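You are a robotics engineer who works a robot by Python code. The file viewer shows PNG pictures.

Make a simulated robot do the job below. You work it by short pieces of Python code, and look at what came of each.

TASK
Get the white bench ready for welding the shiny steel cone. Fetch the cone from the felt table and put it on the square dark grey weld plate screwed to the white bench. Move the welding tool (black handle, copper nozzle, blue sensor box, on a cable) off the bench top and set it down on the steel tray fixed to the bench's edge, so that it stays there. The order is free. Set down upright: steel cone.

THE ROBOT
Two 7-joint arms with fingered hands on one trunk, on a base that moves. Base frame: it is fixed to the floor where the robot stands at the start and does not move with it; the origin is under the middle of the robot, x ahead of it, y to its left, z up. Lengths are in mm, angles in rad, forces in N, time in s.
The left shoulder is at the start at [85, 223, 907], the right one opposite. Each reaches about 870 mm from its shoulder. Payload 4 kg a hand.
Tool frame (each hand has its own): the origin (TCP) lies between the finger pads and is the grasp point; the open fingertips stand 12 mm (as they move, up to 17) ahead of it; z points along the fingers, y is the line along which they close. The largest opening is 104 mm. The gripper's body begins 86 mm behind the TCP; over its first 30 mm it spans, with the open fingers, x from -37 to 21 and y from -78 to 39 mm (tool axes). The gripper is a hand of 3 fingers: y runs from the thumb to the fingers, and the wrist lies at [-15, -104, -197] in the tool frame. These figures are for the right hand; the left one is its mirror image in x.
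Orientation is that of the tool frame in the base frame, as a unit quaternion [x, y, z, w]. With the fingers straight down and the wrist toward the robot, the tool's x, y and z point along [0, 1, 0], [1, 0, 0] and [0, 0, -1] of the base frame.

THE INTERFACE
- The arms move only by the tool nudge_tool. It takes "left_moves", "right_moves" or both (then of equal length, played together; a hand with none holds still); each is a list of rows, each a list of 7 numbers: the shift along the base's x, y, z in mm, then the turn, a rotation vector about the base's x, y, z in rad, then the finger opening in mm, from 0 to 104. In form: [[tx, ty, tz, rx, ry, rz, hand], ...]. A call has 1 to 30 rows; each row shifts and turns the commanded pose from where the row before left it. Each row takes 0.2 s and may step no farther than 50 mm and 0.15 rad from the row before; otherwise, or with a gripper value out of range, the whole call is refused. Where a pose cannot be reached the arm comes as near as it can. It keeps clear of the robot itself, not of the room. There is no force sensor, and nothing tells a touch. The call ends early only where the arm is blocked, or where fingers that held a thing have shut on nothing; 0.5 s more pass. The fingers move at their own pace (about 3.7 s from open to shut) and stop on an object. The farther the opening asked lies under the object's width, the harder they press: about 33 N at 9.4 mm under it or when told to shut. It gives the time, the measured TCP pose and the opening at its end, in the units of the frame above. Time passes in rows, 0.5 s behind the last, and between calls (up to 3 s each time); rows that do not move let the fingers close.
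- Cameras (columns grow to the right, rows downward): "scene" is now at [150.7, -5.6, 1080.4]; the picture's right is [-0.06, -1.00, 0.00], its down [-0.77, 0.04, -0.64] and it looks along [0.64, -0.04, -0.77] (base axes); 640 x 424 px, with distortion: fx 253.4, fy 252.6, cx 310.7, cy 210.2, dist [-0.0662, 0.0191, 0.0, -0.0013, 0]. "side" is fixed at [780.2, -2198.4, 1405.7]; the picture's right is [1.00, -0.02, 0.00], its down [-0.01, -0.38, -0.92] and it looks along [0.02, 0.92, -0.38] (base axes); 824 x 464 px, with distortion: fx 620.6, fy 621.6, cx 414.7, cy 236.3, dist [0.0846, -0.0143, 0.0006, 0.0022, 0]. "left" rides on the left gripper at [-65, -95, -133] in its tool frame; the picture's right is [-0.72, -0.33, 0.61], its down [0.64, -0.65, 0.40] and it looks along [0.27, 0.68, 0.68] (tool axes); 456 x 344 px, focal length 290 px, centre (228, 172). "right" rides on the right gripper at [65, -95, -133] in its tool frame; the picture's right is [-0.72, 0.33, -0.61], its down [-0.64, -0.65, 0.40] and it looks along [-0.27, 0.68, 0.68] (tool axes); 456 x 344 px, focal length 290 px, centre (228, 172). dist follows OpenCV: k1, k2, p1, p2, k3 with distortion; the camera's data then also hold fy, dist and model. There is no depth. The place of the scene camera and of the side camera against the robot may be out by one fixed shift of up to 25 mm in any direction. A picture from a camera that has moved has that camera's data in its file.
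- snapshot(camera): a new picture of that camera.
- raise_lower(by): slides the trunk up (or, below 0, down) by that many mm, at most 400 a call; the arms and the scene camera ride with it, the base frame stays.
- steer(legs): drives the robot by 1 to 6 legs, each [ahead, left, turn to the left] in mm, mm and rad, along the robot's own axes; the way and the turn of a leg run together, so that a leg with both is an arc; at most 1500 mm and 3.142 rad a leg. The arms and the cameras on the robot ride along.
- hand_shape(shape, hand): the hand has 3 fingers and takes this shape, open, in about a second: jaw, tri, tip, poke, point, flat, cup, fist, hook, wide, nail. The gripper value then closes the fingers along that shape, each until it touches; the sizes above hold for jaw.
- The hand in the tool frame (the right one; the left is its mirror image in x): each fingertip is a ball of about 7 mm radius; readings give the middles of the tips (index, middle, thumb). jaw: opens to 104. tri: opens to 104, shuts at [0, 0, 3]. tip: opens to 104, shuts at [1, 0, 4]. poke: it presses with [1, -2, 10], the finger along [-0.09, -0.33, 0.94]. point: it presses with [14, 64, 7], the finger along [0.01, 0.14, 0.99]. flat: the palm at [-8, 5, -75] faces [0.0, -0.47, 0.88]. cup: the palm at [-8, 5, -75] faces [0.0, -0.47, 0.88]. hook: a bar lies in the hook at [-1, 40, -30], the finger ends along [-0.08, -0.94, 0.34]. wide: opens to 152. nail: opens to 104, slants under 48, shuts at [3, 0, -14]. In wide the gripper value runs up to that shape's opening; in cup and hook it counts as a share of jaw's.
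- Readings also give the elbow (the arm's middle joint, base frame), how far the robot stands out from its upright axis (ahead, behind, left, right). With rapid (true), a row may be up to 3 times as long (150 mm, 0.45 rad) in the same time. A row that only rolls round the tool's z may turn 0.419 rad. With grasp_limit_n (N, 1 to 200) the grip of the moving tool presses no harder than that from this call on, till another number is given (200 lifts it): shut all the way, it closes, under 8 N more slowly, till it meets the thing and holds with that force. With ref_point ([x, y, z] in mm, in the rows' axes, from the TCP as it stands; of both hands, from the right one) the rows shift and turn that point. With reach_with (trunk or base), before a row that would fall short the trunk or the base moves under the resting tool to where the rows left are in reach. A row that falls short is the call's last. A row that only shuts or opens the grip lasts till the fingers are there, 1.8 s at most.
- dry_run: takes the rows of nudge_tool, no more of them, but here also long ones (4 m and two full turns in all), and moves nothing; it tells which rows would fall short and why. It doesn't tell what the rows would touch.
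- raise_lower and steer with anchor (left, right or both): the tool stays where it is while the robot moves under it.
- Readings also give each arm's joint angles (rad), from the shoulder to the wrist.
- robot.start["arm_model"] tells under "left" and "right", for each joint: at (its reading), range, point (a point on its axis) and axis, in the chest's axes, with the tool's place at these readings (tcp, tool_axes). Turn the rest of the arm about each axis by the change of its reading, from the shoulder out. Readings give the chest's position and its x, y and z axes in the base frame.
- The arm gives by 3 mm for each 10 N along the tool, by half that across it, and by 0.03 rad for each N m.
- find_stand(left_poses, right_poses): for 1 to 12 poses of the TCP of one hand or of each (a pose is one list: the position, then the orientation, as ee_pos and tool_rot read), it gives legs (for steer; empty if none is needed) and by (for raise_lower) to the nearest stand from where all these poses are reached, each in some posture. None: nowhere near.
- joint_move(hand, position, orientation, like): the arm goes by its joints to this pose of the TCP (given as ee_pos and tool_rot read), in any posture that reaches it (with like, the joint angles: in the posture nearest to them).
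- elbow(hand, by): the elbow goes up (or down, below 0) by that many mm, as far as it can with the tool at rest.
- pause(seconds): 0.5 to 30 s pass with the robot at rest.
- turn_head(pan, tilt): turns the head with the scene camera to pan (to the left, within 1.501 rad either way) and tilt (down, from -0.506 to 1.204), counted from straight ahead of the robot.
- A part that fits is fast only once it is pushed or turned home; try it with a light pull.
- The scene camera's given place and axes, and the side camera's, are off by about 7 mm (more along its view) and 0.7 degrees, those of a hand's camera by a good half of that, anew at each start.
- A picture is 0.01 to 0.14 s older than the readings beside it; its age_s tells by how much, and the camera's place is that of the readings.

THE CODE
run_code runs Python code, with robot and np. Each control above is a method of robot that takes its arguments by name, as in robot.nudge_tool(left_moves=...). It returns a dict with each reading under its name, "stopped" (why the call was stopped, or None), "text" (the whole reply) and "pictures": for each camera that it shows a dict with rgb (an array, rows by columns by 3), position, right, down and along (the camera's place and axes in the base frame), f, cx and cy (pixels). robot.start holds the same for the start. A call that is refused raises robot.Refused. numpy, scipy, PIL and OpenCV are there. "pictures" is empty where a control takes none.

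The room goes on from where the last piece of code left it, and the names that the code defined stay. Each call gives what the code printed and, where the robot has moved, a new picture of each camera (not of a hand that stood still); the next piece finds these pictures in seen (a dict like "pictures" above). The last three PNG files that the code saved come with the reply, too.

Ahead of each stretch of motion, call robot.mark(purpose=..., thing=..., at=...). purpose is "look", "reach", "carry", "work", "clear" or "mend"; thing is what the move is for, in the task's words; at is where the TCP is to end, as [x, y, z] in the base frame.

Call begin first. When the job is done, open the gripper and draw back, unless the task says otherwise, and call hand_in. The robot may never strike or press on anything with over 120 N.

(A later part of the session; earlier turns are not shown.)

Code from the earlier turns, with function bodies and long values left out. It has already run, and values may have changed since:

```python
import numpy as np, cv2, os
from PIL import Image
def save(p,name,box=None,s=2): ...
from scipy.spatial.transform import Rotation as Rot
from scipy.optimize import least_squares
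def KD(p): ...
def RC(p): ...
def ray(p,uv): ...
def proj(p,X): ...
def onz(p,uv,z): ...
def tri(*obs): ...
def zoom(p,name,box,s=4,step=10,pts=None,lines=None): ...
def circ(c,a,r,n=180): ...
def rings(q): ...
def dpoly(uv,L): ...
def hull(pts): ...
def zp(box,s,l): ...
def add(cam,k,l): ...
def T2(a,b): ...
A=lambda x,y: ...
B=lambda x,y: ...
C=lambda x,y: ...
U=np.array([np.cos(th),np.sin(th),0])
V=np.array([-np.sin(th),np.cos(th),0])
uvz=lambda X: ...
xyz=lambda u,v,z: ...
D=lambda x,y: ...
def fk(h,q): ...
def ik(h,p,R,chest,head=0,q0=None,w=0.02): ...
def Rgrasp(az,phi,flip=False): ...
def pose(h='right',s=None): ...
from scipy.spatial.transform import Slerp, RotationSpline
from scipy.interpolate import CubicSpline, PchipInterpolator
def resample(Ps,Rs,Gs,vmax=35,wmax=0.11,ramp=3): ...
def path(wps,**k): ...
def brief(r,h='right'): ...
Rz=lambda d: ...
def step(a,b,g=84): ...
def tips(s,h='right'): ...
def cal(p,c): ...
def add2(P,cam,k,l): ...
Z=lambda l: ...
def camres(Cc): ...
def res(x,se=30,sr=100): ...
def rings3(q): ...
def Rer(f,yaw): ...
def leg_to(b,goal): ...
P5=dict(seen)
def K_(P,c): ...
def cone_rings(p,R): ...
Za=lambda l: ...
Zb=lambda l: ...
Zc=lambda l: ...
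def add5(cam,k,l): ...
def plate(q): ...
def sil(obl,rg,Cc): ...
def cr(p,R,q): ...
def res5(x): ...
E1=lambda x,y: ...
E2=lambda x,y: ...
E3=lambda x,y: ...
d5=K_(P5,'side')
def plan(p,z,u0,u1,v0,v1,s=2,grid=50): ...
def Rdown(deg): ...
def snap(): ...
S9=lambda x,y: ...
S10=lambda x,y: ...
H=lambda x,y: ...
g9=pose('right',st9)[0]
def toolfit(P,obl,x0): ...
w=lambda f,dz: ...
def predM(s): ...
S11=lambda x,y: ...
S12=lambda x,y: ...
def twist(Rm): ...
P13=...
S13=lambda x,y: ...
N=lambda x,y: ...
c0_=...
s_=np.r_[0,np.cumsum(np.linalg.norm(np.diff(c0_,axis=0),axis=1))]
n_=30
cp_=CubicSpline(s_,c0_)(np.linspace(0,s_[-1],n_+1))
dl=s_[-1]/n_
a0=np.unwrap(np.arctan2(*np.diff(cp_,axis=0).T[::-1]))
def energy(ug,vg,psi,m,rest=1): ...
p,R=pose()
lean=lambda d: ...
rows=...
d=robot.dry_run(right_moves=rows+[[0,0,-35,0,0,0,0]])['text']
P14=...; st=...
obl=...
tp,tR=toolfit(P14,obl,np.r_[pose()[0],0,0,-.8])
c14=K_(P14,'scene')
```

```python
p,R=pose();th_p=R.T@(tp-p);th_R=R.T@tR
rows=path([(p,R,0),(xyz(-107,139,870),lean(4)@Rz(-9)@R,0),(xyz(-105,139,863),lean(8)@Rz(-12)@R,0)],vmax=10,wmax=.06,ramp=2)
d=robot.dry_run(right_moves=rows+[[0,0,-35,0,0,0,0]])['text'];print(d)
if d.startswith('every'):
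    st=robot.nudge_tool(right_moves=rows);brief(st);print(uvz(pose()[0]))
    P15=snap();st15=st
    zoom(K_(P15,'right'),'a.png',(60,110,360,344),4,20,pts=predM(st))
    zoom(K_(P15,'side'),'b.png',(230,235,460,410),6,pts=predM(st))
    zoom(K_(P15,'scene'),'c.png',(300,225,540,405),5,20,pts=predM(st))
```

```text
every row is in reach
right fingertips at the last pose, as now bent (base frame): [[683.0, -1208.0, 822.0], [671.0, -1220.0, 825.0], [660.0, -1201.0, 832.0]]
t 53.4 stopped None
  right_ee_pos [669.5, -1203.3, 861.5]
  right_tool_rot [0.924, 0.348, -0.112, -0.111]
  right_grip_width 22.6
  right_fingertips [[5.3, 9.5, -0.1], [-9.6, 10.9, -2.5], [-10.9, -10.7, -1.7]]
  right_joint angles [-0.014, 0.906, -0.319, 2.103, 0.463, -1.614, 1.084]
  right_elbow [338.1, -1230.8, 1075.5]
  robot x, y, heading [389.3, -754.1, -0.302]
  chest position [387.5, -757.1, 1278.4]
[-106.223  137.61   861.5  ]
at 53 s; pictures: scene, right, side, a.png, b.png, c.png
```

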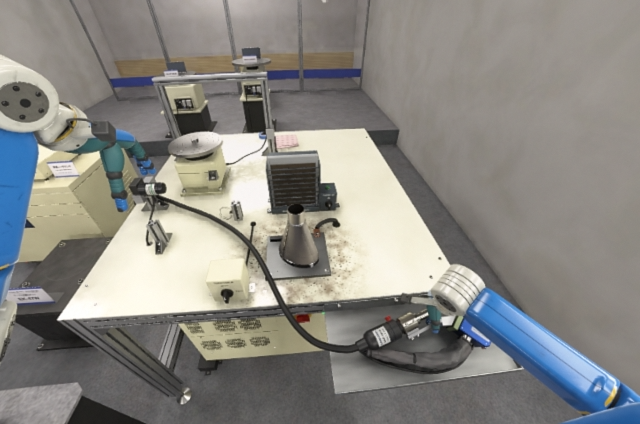

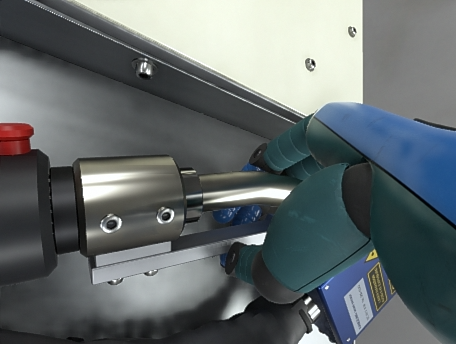

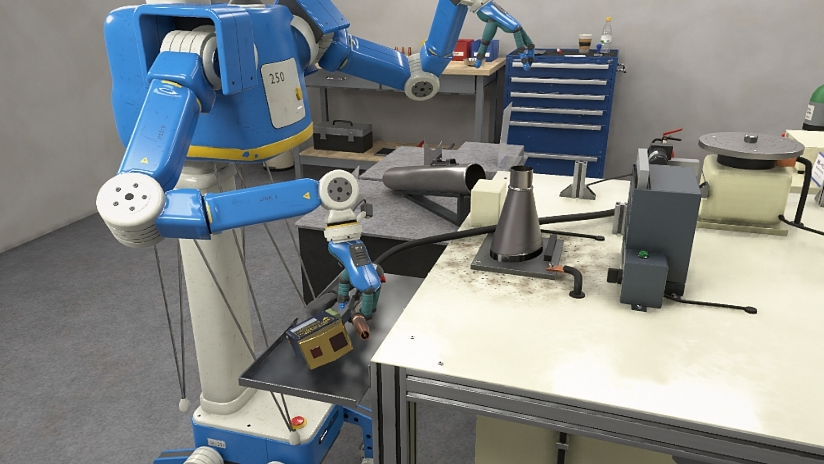

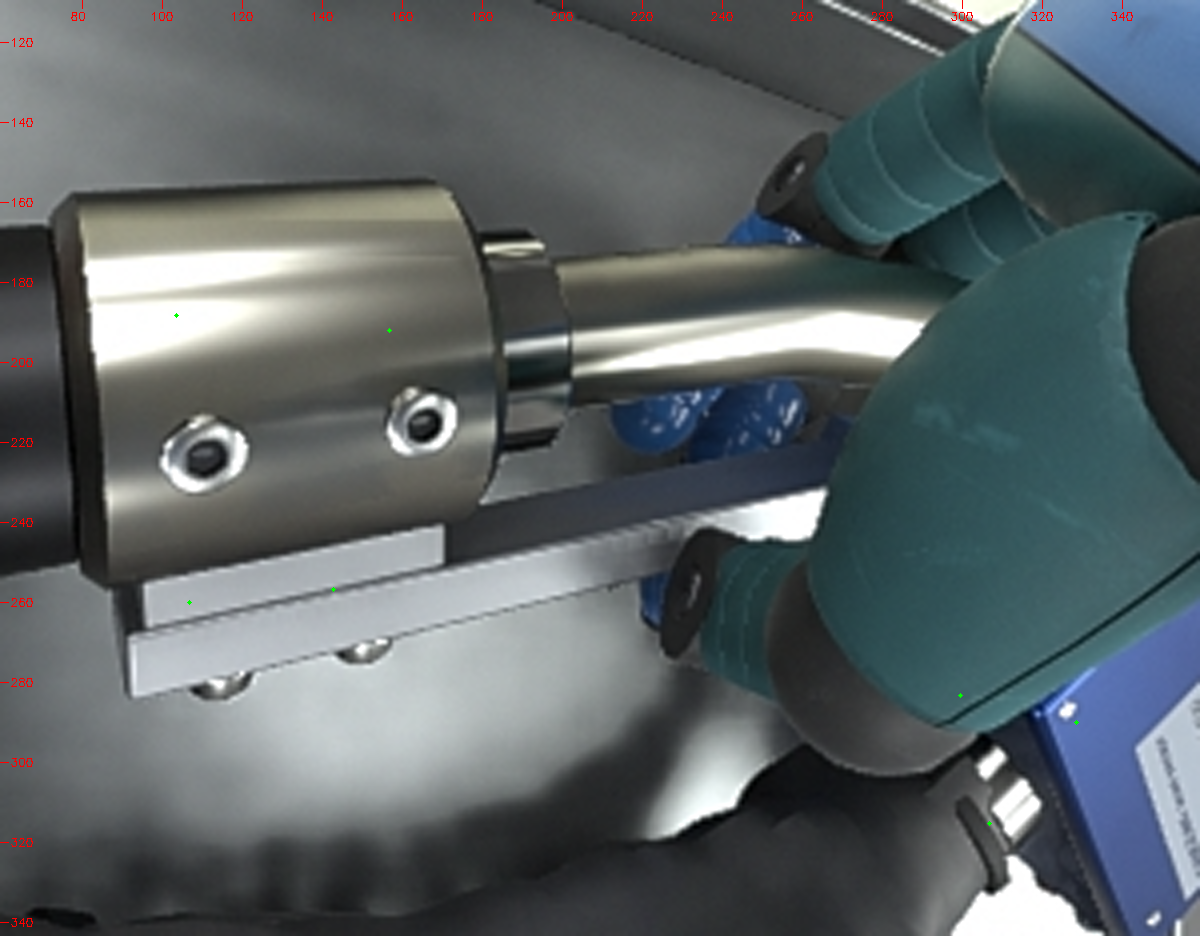

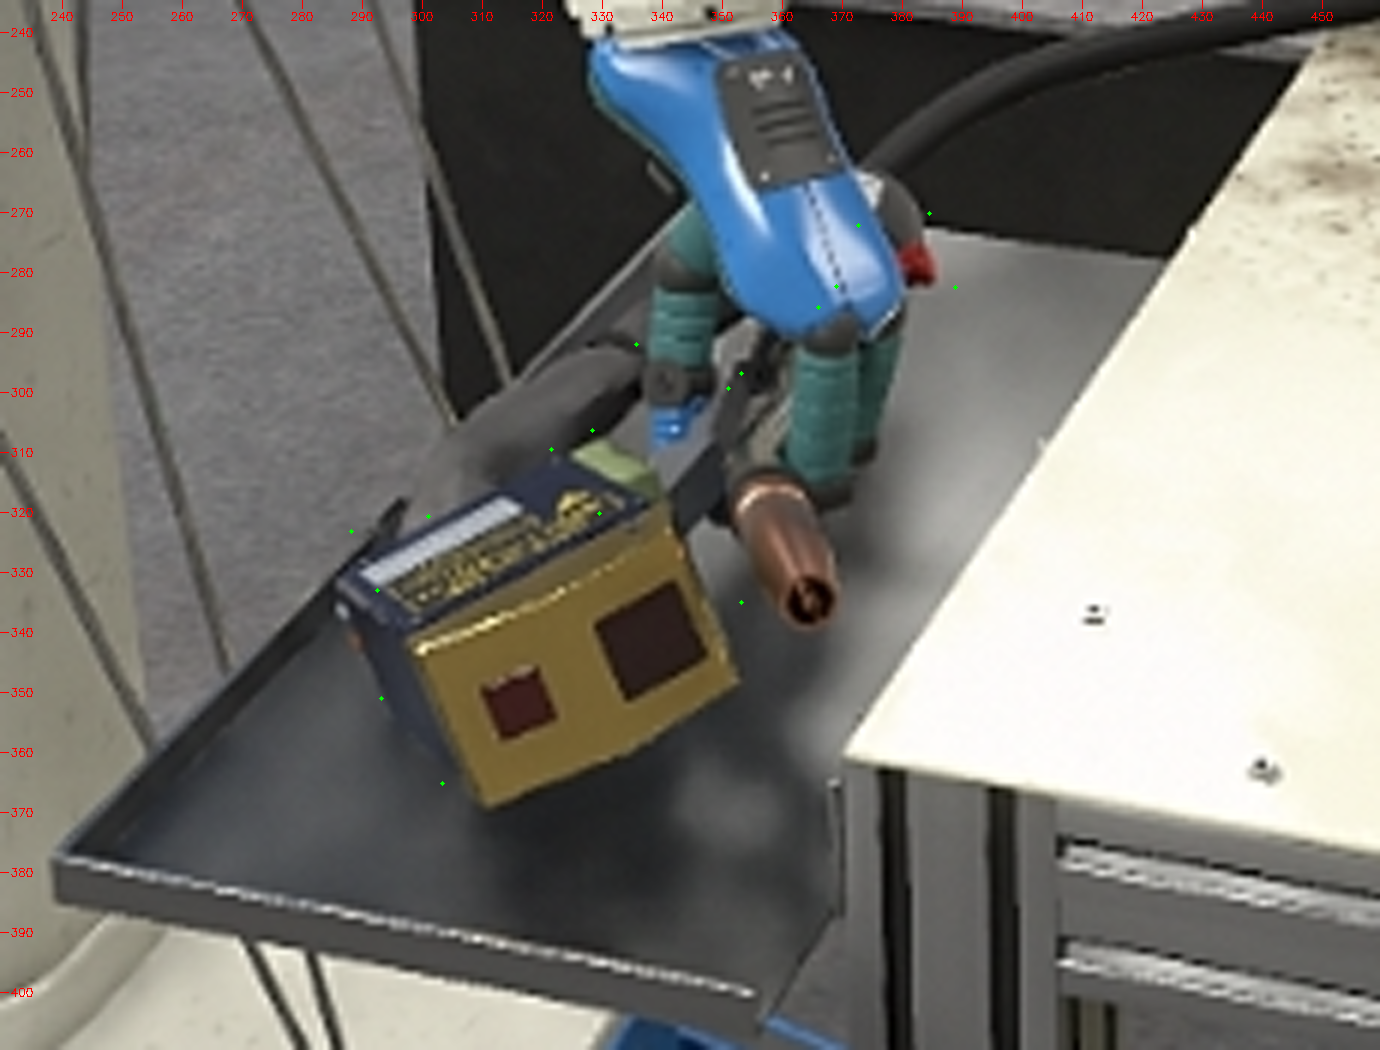

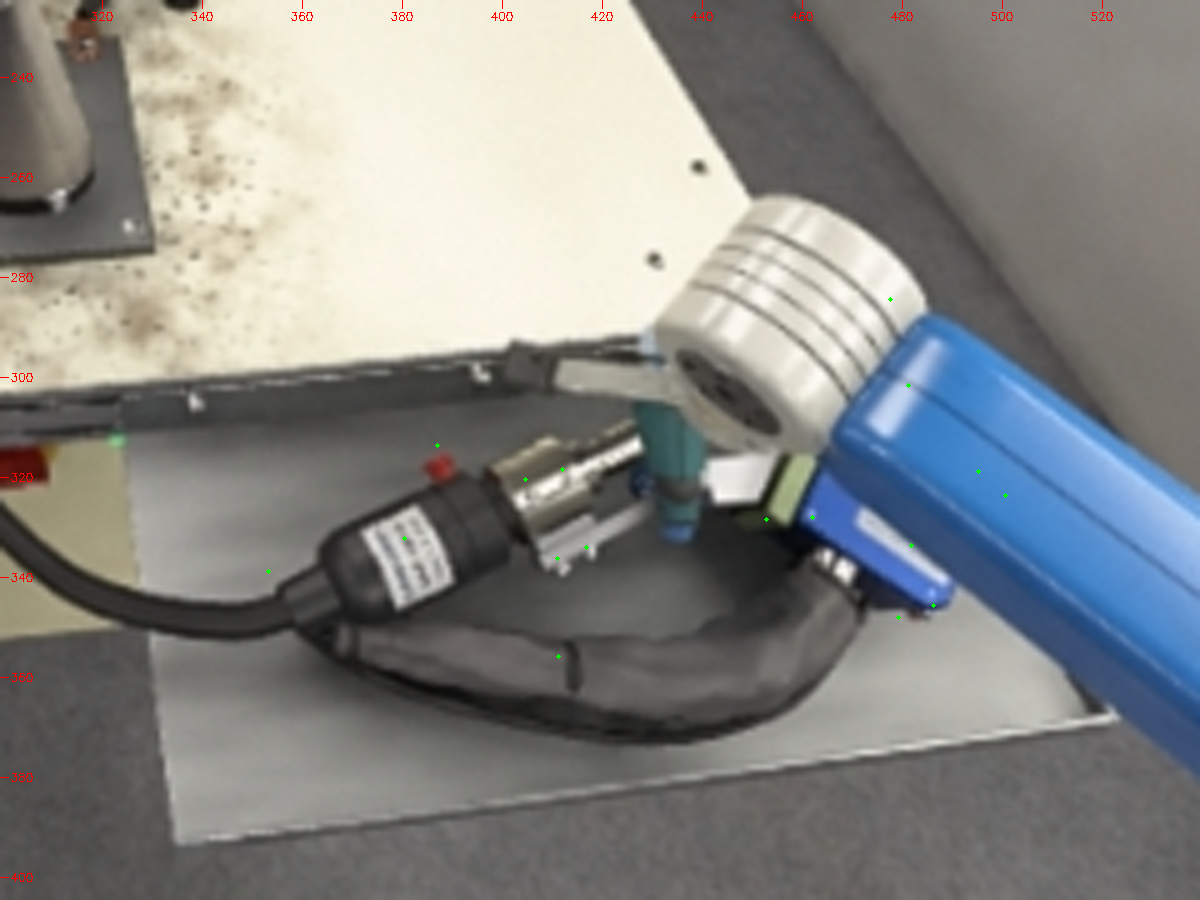

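```python
obl=[('side',k,S13(*uv)) for k,uv in dict(tip=(810,602),tie=(618,337),blabel=(439,543)).items()]+[('right',k,H(*uv)) for k,uv in dict(s1=(222,685),s2=(364,650),c1=(206,455),c2=(424,423),ri=(1067,710),ro=(1154,919)).items()]+[('scene',k,N(*uv)) for k,uv in dict(label=(408,555),btn=(439,466),tie=(573,667),blabel=(903,548)).items()]
tp,tR=toolfit(P15,obl,np.r_[pose()[0],0,0,-.9]);print('twist',twist(tR))
print([uvz(tR.T@(t_-tp)+g9) for t_ in tips(st)],[uvz(t_) for t_ in tips(st)])
c15=K_(P15,'scene')
print('belly',[uvz(onz(c15,N(*uv),828)).round() for uv in[(450,702),(560,733),(650,743),(740,731)]],'exit',uvz(onz(c15,N(284,605),865)))
zoom(P15['scene'],'a.png',(140,170,380,370),5,20)
```

```text
res [-3.7  0.1 -2.3 -0.5  1.1  0.6 -1.4 -0.2 -1.   0.1 -1.5 -1.7 -0.7 -0.3  1.2 -0.9 -0.3 -1.3  3.2  1.2  1.3 -1.6  1.2  0.6  0.6 -2.8]
grasp pt [-93.592 148.052 882.092] normal uvz [-0.394 -0.013  0.919] yaw -55.12321798088677
   wire [-13. -11. 916.]
   nozzle side [-46.  73. 903.]
   btn [-74. 252. 894.]
   handle rear side [-103.  315.  882.]
   exit [-126.  338.  863.]
   handle rear bot [-114.  308.  851.]
   handle mid bot [-104.  272.  855.]
   handle front bot [-93. 237. 859.]
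   ties [-142.  310.  854.]
   thin1 [-172.  266.  847.]
   thin2 [-198.  187.  831.]
   thin3 [-194.  127.  831.]
   thin4 [-176.   79.  838.]
   hose1 [-162.  215.  840.]
   hose2 [-168.  145.  831.]
   hose3 [-157.   97.  834.]
   box ro [-154.   36.  828.]
   box fo [-95. -36. 853.]
   box fi [-41.   8. 876.]
   box ri [-109.   94.  848.]
twist -52.875561076059086
[array([102.594, 197.091, 871.384]), array([111.332, 186.157, 877.2  ]), array([ 94.441, 180.336, 889.435])] [array([-95.854, 137.367, 858.217]), array([-101.276,  123.737,  862.035]), array([-119.758,  133.575,  867.559])]
belly [array([-169.,  263.,  828.]), array([-188.,  216.,  828.]), array([-197.,  176.,  828.]), array([-197.,  132.,  828.])] exit [-130.072  338.746  865.   ]
at 53 s; pictures: a.png
```

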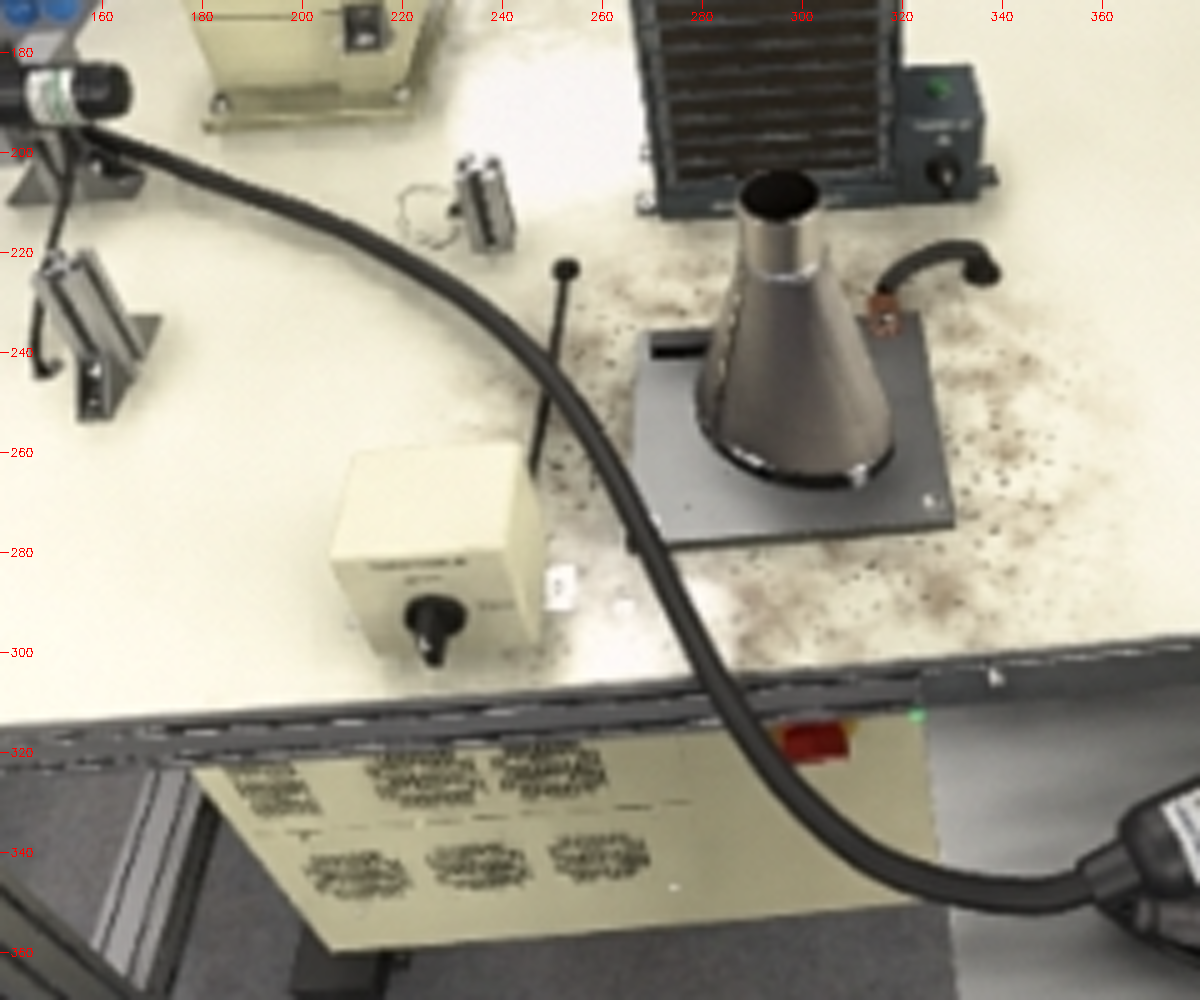

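```python
p,R=pose();th_p=R.T@(tp-p);th_R=R.T@tR
rows=path([(p,R,0),(p-6*U+2*V+[0,0,-7],lean(1)@Rz(-3)@R,0),(p-7*U+3*V+[0,0,-25],lean(3)@Rz(-3)@R,0)],vmax=7,wmax=.05,ramp=2)
st=robot.nudge_tool(right_moves=rows);brief(st);print(uvz(pose()[0]))
P16=snap();st16=st
zoom(K_(P16,'right'),'a.png',(60,110,360,344),4,20,pts=predM(st))
zoom(K_(P16,'side'),'b.png',(230,235,460,410),6,pts=predM(st))
zoom(K_(P16,'scene'),'c.png',(300,225,540,405),5,20,pts=predM(st))
```

```text
t 55.0 stopped None
  right_ee_pos [665.8, -1197.5, 841.3]
  right_tool_rot [0.928, 0.322, -0.131, -0.135]
  right_grip_width 24.1
  right_fingertips [[5.0, 10.4, 0.6], [-10.5, 12.4, -2.1], [-8.3, -11.4, -1.9]]
  right_joint angles [0.009, 0.864, -0.351, 2.032, 0.461, -1.642, 1.098]
  right_elbow [341.0, -1222.2, 1065.1]
  robot x, y, heading [389.3, -754.1, -0.302]
  chest position [387.0, -755.6, 1278.7]
[-111.534  141.983  841.3  ]
at 55 s; pictures: scene, right, side, a.png, b.png, c.png
```

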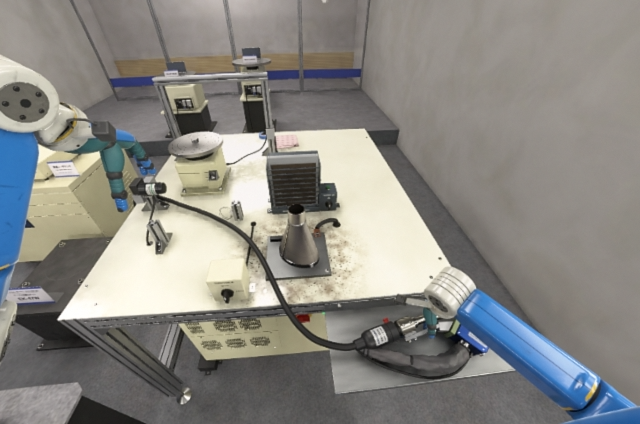

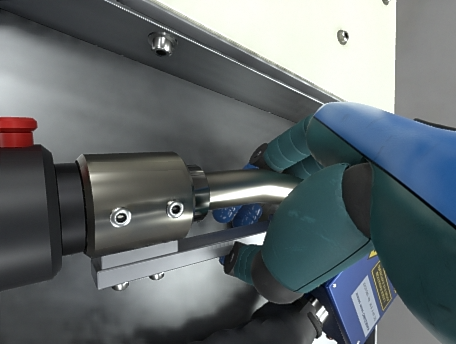

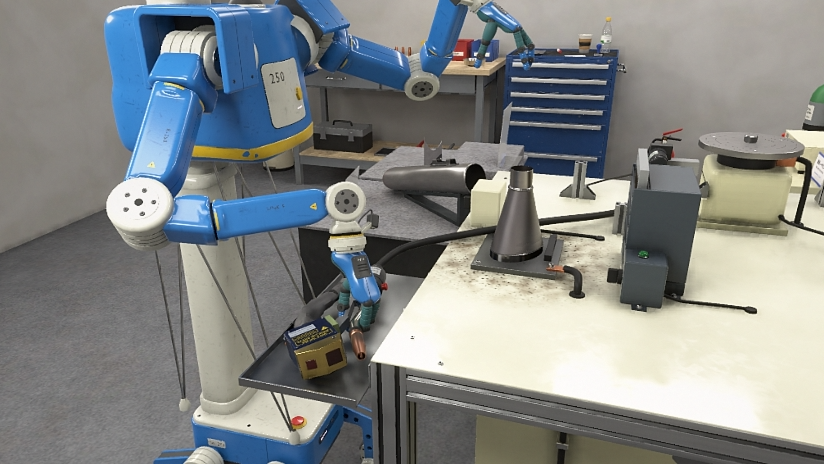

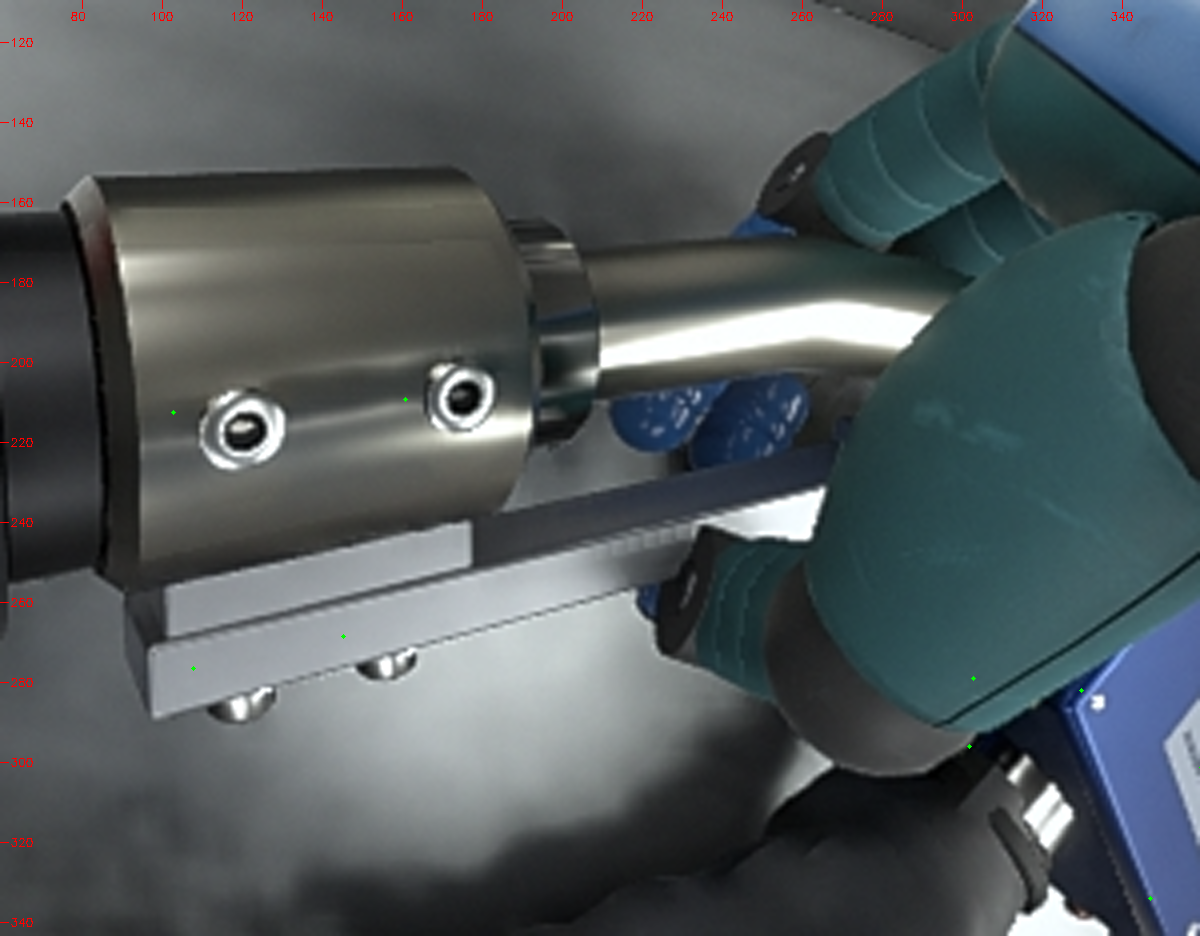

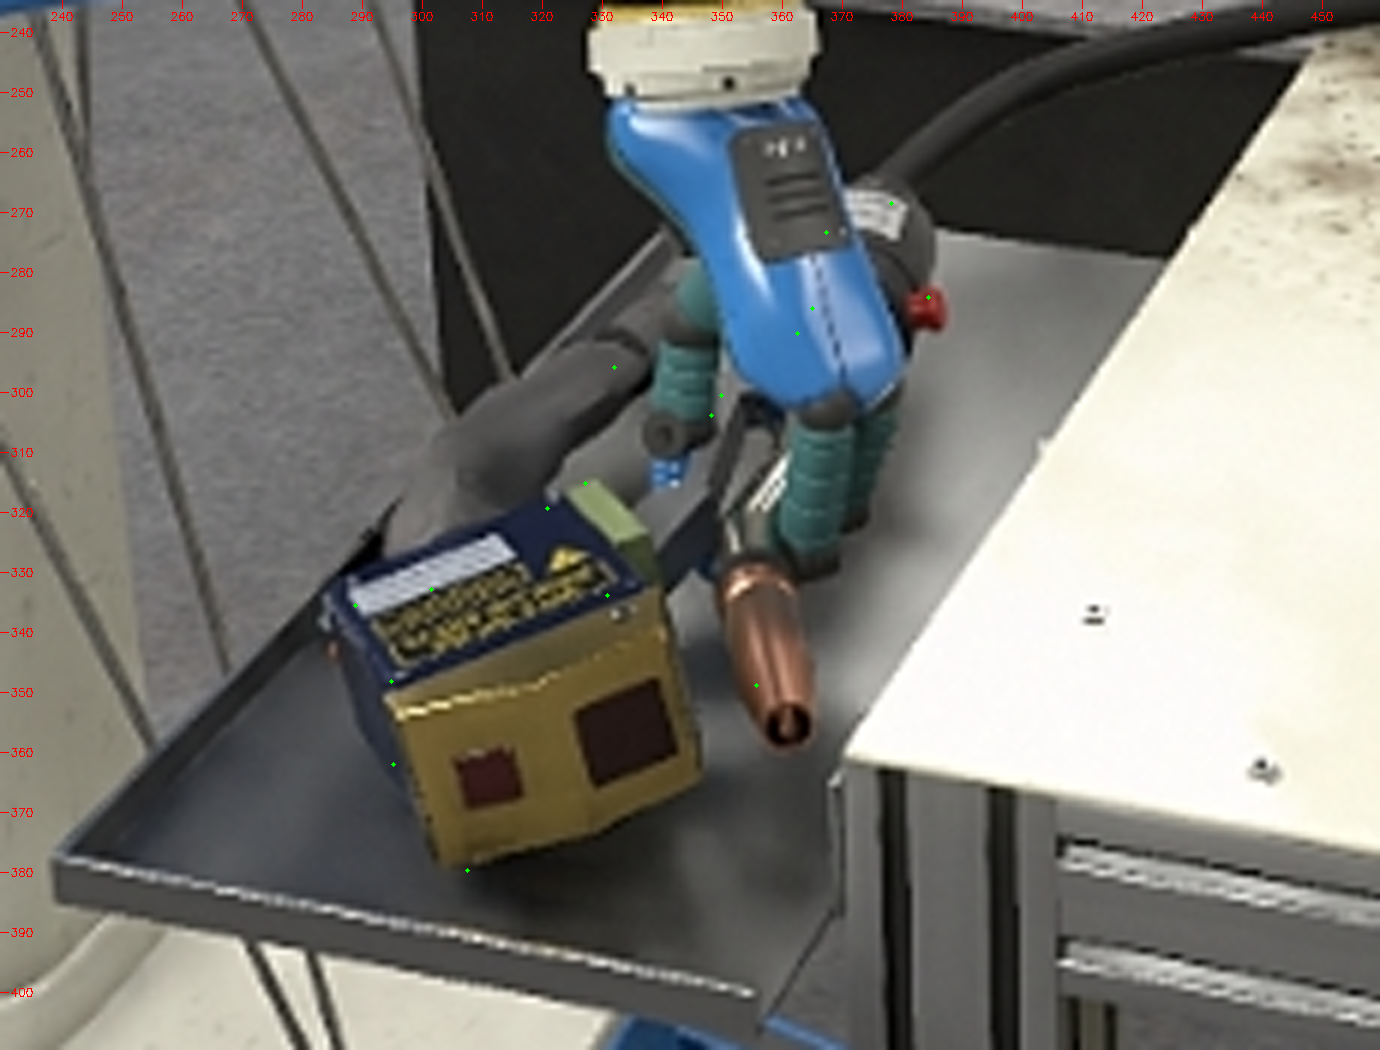

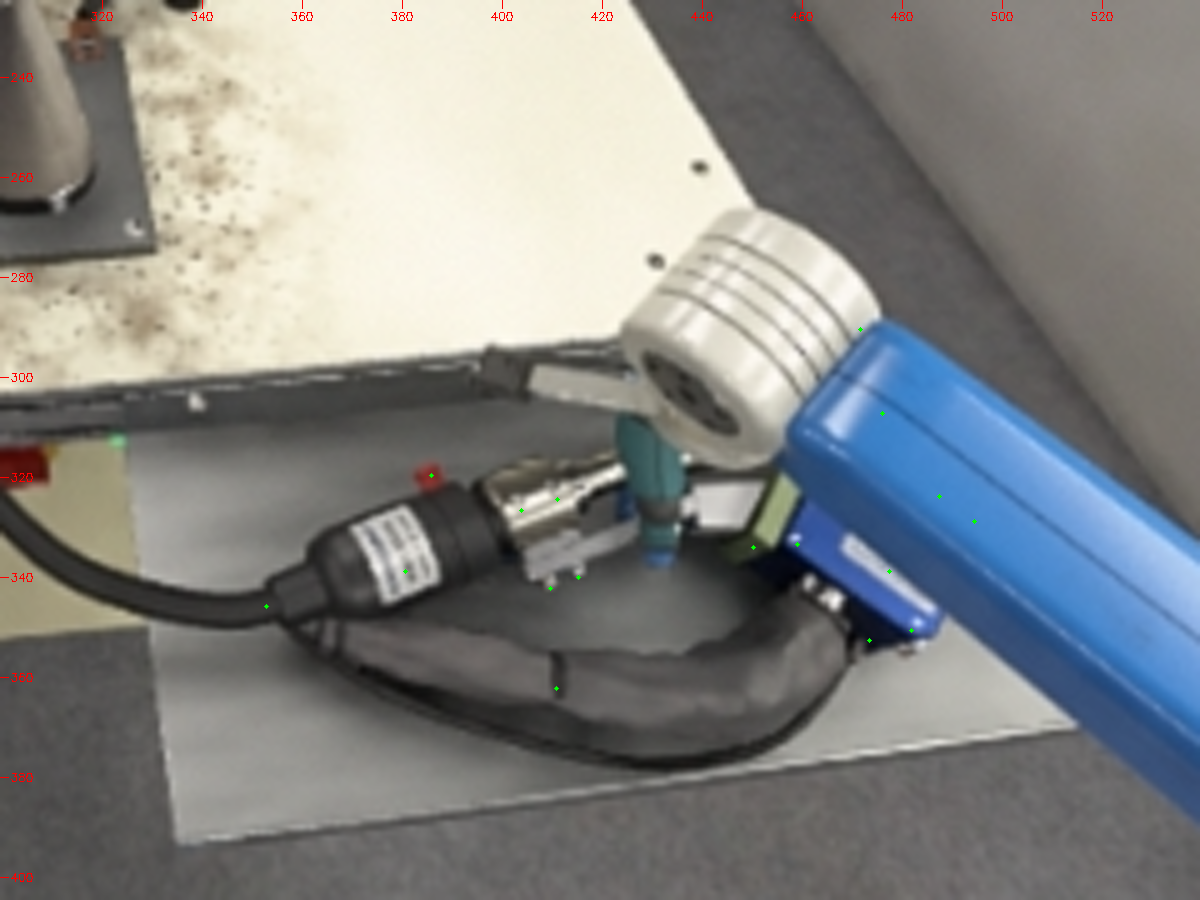

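```python
obl=[('side',k,S13(*uv)) for k,uv in dict(tip=(788,724),tie=(620,346),blabel=(431,574),gold=(621,613),label=(872,213)).items()]+[('right',k,H(*uv)) for k,uv in dict(s1=(243,706),s2=(386,665),c1=(243,430),c2=(463,398),ri=(1098,702)).items()]+[('scene',k,N(*uv)) for k,uv in dict(label=(397,553),btn=(428,477),tie=(559,675),blabel=(890,575)).items()]
tp,tR=toolfit(P16,obl,np.r_[pose()[0],0,0,-.9]);print('twist',twist(tR))
print([uvz(tR.T@(t_-tp)+g9) for t_ in tips(st)],[uvz(t_) for t_ in tips(st)])
p,R=pose();print(np.array([U,V,[0,0,1]])@R)
```

```text
res [-3.9 -0.5 -1.9 -1.9  0.3  1.3 -0.8 -0.  -7.4 -0.6 -1.7 -1.4 -1.  -1.1 -2.  -3.3 -1.2 -1.7  1.1 -1.7  2.9  1.1  1.5 -1.7  1.4  0.8  0.7 -2.1]
grasp pt [-96.592 150.268 863.51 ] normal uvz [-0.248 -0.033  0.968] yaw -56.84266615235179
   wire [-20. -13. 879.]
   nozzle side [-51.  72. 874.]
   btn [-71. 253. 875.]
   handle rear side [-98. 317. 871.]
   exit [-122.  342.  856.]
   handle rear bot [-113.  312.  842.]
   handle mid bot [-105.  275.  843.]
   handle front bot [-95. 240. 844.]
   ties [-140.  315.  849.]
   thin1 [-173.  273.  845.]
   thin2 [-206.  196.  831.]
   thin3 [-205.  136.  828.]
   thin4 [-188.   87.  830.]
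   hose1 [-167.  222.  835.]
   hose2 [-178.  153.  825.]
   hose3 [-170.  104.  824.]
   box ro [-170.   43.  816.]
   box fo [-112.  -32.  828.]
   box fi [-53.   9. 845.]
   box ri [-120.   98.  831.]
twist -56.117215404489656
[array([103.409, 197.754, 867.577]), array([112.639, 186.333, 873.569]), array([ 91.767, 182.42 , 884.54 ])] [array([-101.134,  140.524,  836.479]), array([-106.76 ,  126.321,  840.739]), array([-123.962,  141.155,  848.179])]
[[ 0.526  0.768 -0.365]
 [ 0.836 -0.546  0.056]
 [-0.156 -0.335 -0.929]]
at 55 s; pictures: none, as the robot has not moved
```

```python
p,R=pose();pc=xyz(-112,142,838.5)
Re=lean(6)@Rdown(6);sl=Slerp([0,1],Rot.from_matrix([R,Re]))
gs=[12,17,22,27,32,37,42,47,52,54,54];n=len(gs)
T0=pc+R@np.array([-8.3,-11.4,-1.9]);T1=xyz(-118,143,838)
prev=(pc,R);rows=[]
for i,g_ in enumerate(gs):
    s=(i+1)/n;Ri=sl(3*s*s-2*s**3).as_matrix();k=min(1,(i+1)/4)
    thumb=(1-k)*np.array([-8.3,-11.4,-1.9])+k*np.array([0,-(g_/2+7.5),3.])
    T=T0+(T1-T0)*min(1,(i+1)/5);pi=T-Ri@thumb
    fi=[pi+Ri@((1-k)*np.array(a)+k*np.array([x_,g_/2+7.5,4])) for a,x_ in(([5,10.4,.6],6),([-10.5,12.4,-2.1],-11))]
    up=max(0,826-min(f_[2] for f_ in fi));pi=pi+[0,0,up]
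    rows.append(step(prev,(pi,Ri),g_));prev=(pi,Ri)
    print(g_,uvz(pi).round(),[uvz(f_+[0,0,up]).round() for f_ in fi],round(np.linalg.norm(rows[-1][3:6]),3))
d=robot.dry_run(right_moves=rows)['text'];print(d)
if d.startswith('every'):
    robot.mark(purpose='clear',thing='welding tool',at=[float(v) for v in prev[0]])
    st=robot.nudge_tool(right_moves=rows);brief(st);print(uvz(pose()[0]),[uvz(t_) for t_ in tips(st)])
    P17=snap();st17=st
    zoom(K_(P17,'right'),'a.png',(0,0,456,344),2,20,pts=tips(st))
    zoom(K_(P17,'side'),'b.png',(230,235,460,410),6,pts=tips(st))
    zoom(K_(P17,'scene'),'c.png',(300,225,540,405),5,20,pts=tips(st))
```

```text
12 [-111.  140.  838.] [array([-100.,  139.,  833.]), array([-106.,  125.,  836.])] 0.017
17 [-109.  139.  838.] [array([-96., 137., 831.]), array([-103.,  122.,  834.])] 0.047
22 [-105.  137.  837.] [array([-90., 135., 829.]), array([-96., 120., 831.])] 0.071
27 [-100.  135.  836.] [array([-80., 133., 826.]), array([-86., 117., 828.])] 0.087
32 [-95. 136. 836.] [array([-73., 136., 826.]), array([-78., 119., 827.])] 0.097
37 [-92. 138. 836.] [array([-67., 139., 826.]), array([-71., 122., 827.])] 0.101
42 [-90. 140. 836.] [array([-62., 143., 826.]), array([-64., 126., 827.])] 0.097
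47 [-87. 142. 836.] [array([-57., 148., 827.]), array([-57., 131., 827.])] 0.087
52 [-84. 145. 837.] [array([-52., 152., 828.]), array([-51., 135., 828.])] 0.071
54 [-84. 146. 837.] [array([-50., 155., 829.]), array([-49., 138., 829.])] 0.047
54 [-84. 147. 837.] [array([-50., 156., 830.]), array([-49., 139., 830.])] 0.017
every row is in reach
right fingertips at the last pose, as now bent (base frame): [[704.0, -1201.0, 834.0], [703.0, -1216.0, 836.0], [681.0, -1210.0, 838.0]]
t 58.3 stopped None
  right_ee_pos [692.5, -1201.7, 835.7]
  right_tool_rot [0.787, 0.615, -0.022, -0.038]
  right_grip_width 55.0
  right_fingertips [[7.0, 33.7, 3.8], [-10.7, 33.8, 3.7], [0.1, -35.1, 3.5]]
  right_joint angles [-0.145, 1.065, -0.354, 2.039, 0.583, -0.913, 0.614]
  right_elbow [291.5, -1250.3, 1112.7]
  robot x, y, heading [389.3, -754.1, -0.302]
  chest position [386.4, -755.5, 1279.4]
[-84.843 146.24  835.7  ] [array([-52.173, 155.611, 829.07 ]), array([-50.836, 137.962, 828.947]), array([-120.037,  143.896,  835.265])]
at 58 s; pictures: scene, right, side, a.png, b.png, c.png
```

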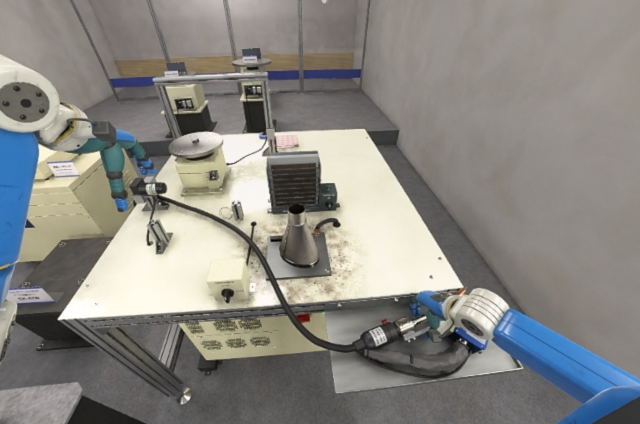

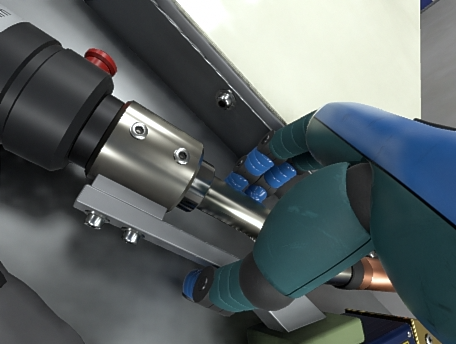

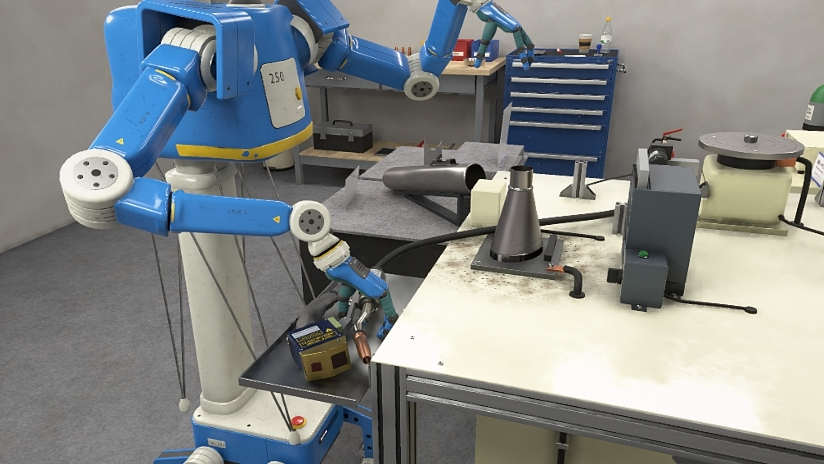

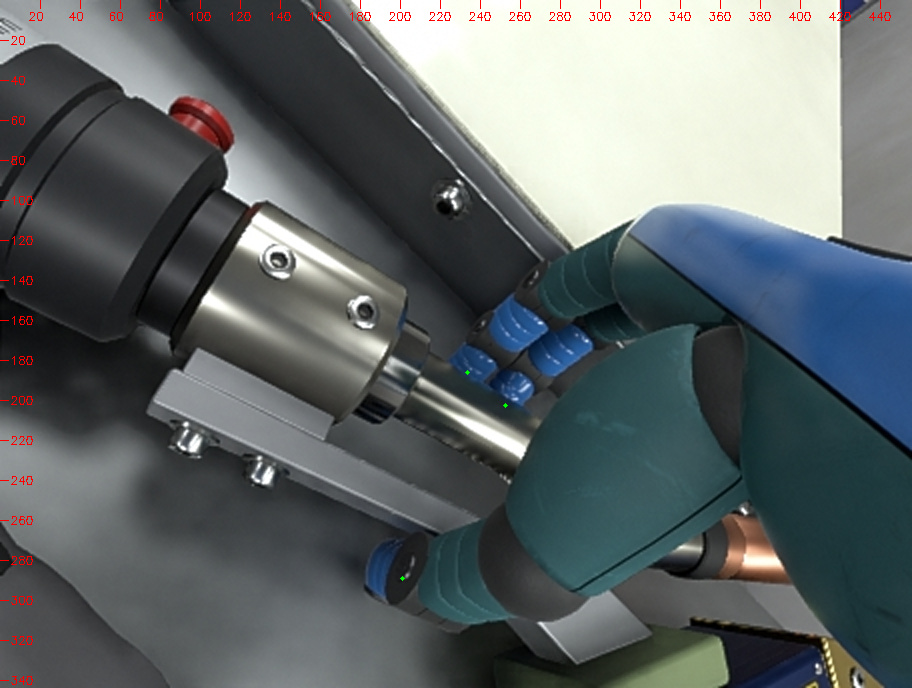

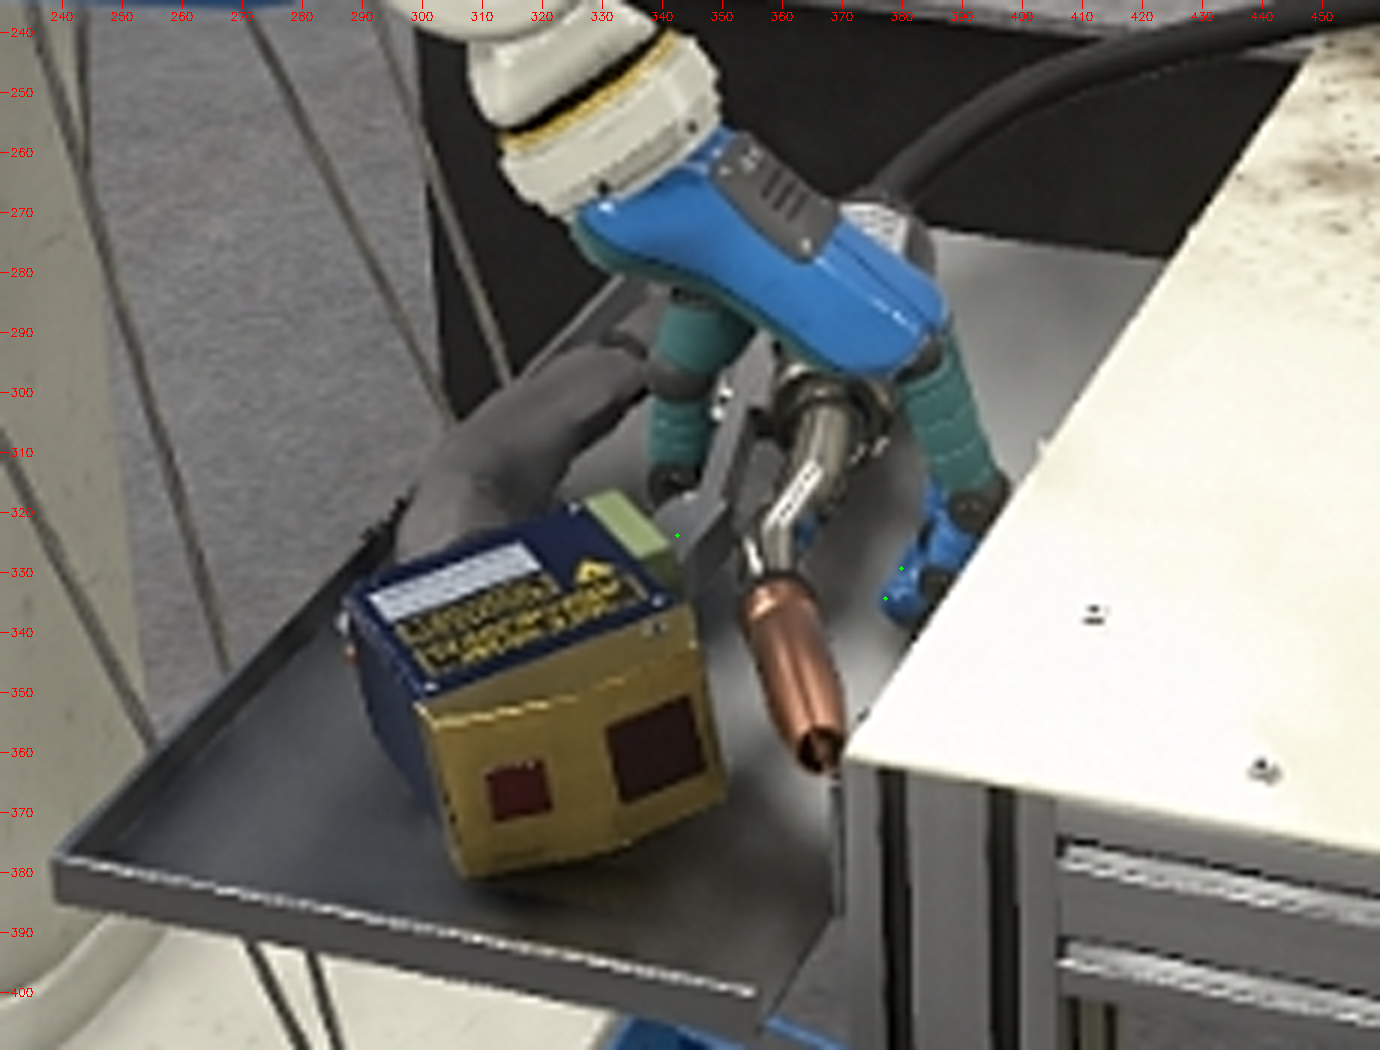

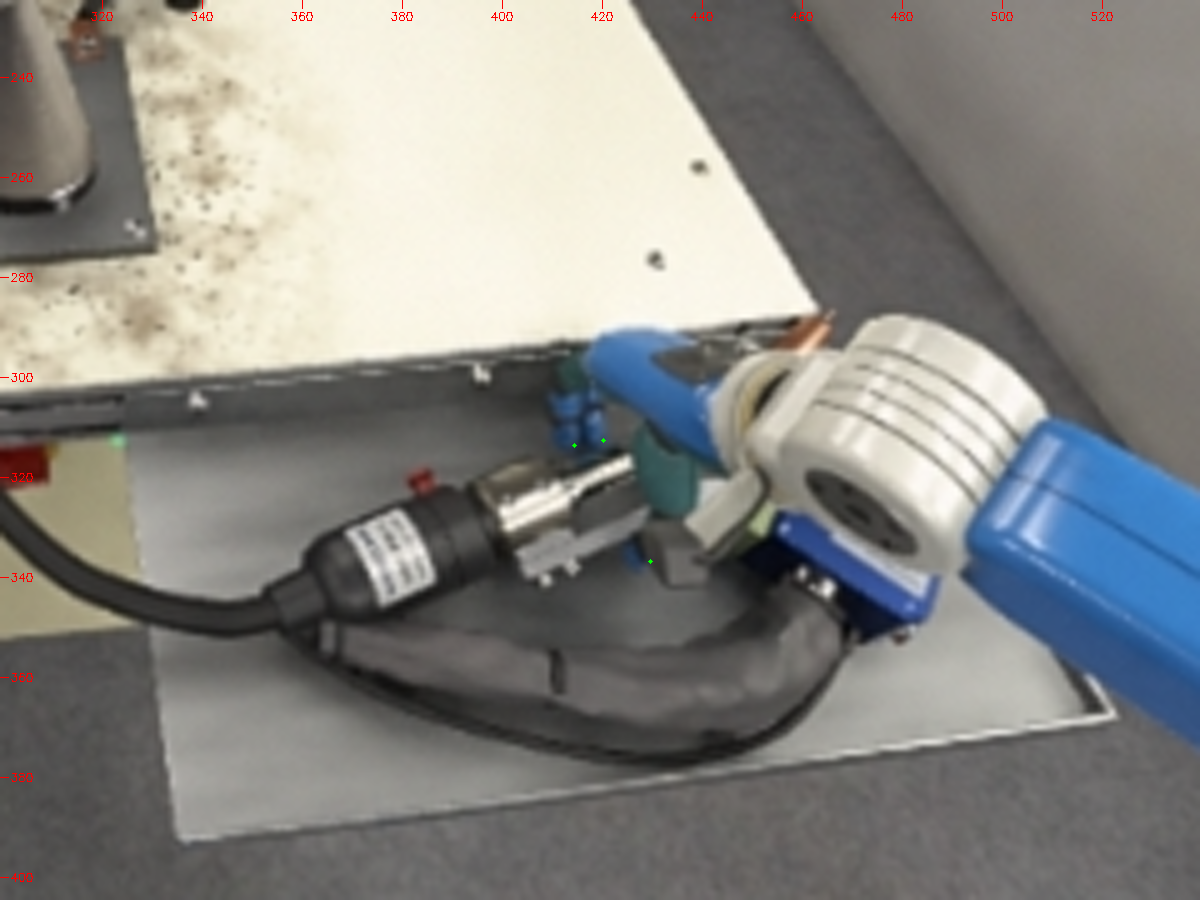

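```python
H2=lambda x,y:zp((0,0),2,[(x,y)])[0]
obl=[('side',k,S13(*uv)) for k,uv in dict(tip=(820,750),tie=(622,346),blabel=(453,580),gold=(653,629),fo=(430,687),ri=(576,509)).items()]+[('right',k,H2(*uv)) for k,uv in dict(s1=(186,445),s2=(261,475),c1=(277,260),c2=(363,312)).items()]+[('scene',k,N(*uv)) for k,uv in dict(label=(392,556),btn=(421,481),tie=(557,671),tip=(822,326)).items()]
tp,tR=toolfit(P17,obl,np.r_[pose()[0],0,0,-.9]);print('twist',twist(tR))
print([uvz(tR.T@(t_-tp)+g9) for t_ in tips(st)],[uvz(t_) for t_ in tips(st)])
c17=K_(P17,'scene')
print('tip',uvz(tri((c17,N(822,326)),(d5,S13(820,750)))[0]),'corner',uvz(tri((c17,N(819,312)),(d5,S13(843,757)))[0]))
zoom(P17['side'],'a.png',(340,320,400,400),14)
zoom(P17['scene'],'b.png',(435,270,485,310),18)
zoom(P17['right'],'c.png',(300,220,420,320),8)
```

```text
res [-2.2  0.7 -1.4  1.2  1.3  0.2  1.1  0.4  0.1 -1.   0.1  0.7  0.9 -1.2  0.2 -0.7  0.2 -1.5 -0.8 -1.2  1.7  2.1  0.3  0.4  1.2  1.3  1.4  0.5]
grasp pt [-92.816 151.621 851.982] normal uvz [-0.127  0.022  0.992] yaw -54.507915925973755
   wire [-10.  -9. 868.]
   nozzle side [-43.  75. 862.]
   btn [-69. 255. 854.]
   handle rear side [-98. 319. 849.]
   exit [-125.  342.  836.]
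   handle rear bot [-117.  311.  823.]
   handle mid bot [-107.  275.  825.]
   handle front bot [-97. 240. 827.]
   ties [-143.  314.  833.]
   thin1 [-175.  271.  835.]
   thin2 [-207.  192.  830.]
   thin3 [-204.  132.  831.]
   thin4 [-186.   84.  834.]
   hose1 [-168.  220.  828.]
   hose2 [-179.  150.  824.]
   hose3 [-169.  102.  825.]
   box ro [-168.   40.  820.]
   box fo [-107.  -33.  830.]
   box fi [-48.  10. 836.]
   box ri [-118.   97.  825.]
twist -54.267513629486324
[array([118.9  , 245.884, 864.505]), array([133.97 , 236.625, 863.817]), array([ 89.738, 184.889, 879.008])] [array([-52.173, 155.611, 829.07 ]), array([-50.836, 137.962, 828.947]), array([-120.037,  143.896,  835.265])]
tip [-18.162   4.808 866.472] corner [-10.366   2.271 867.561]
at 58 s; pictures: a.png, b.png, c.png
```

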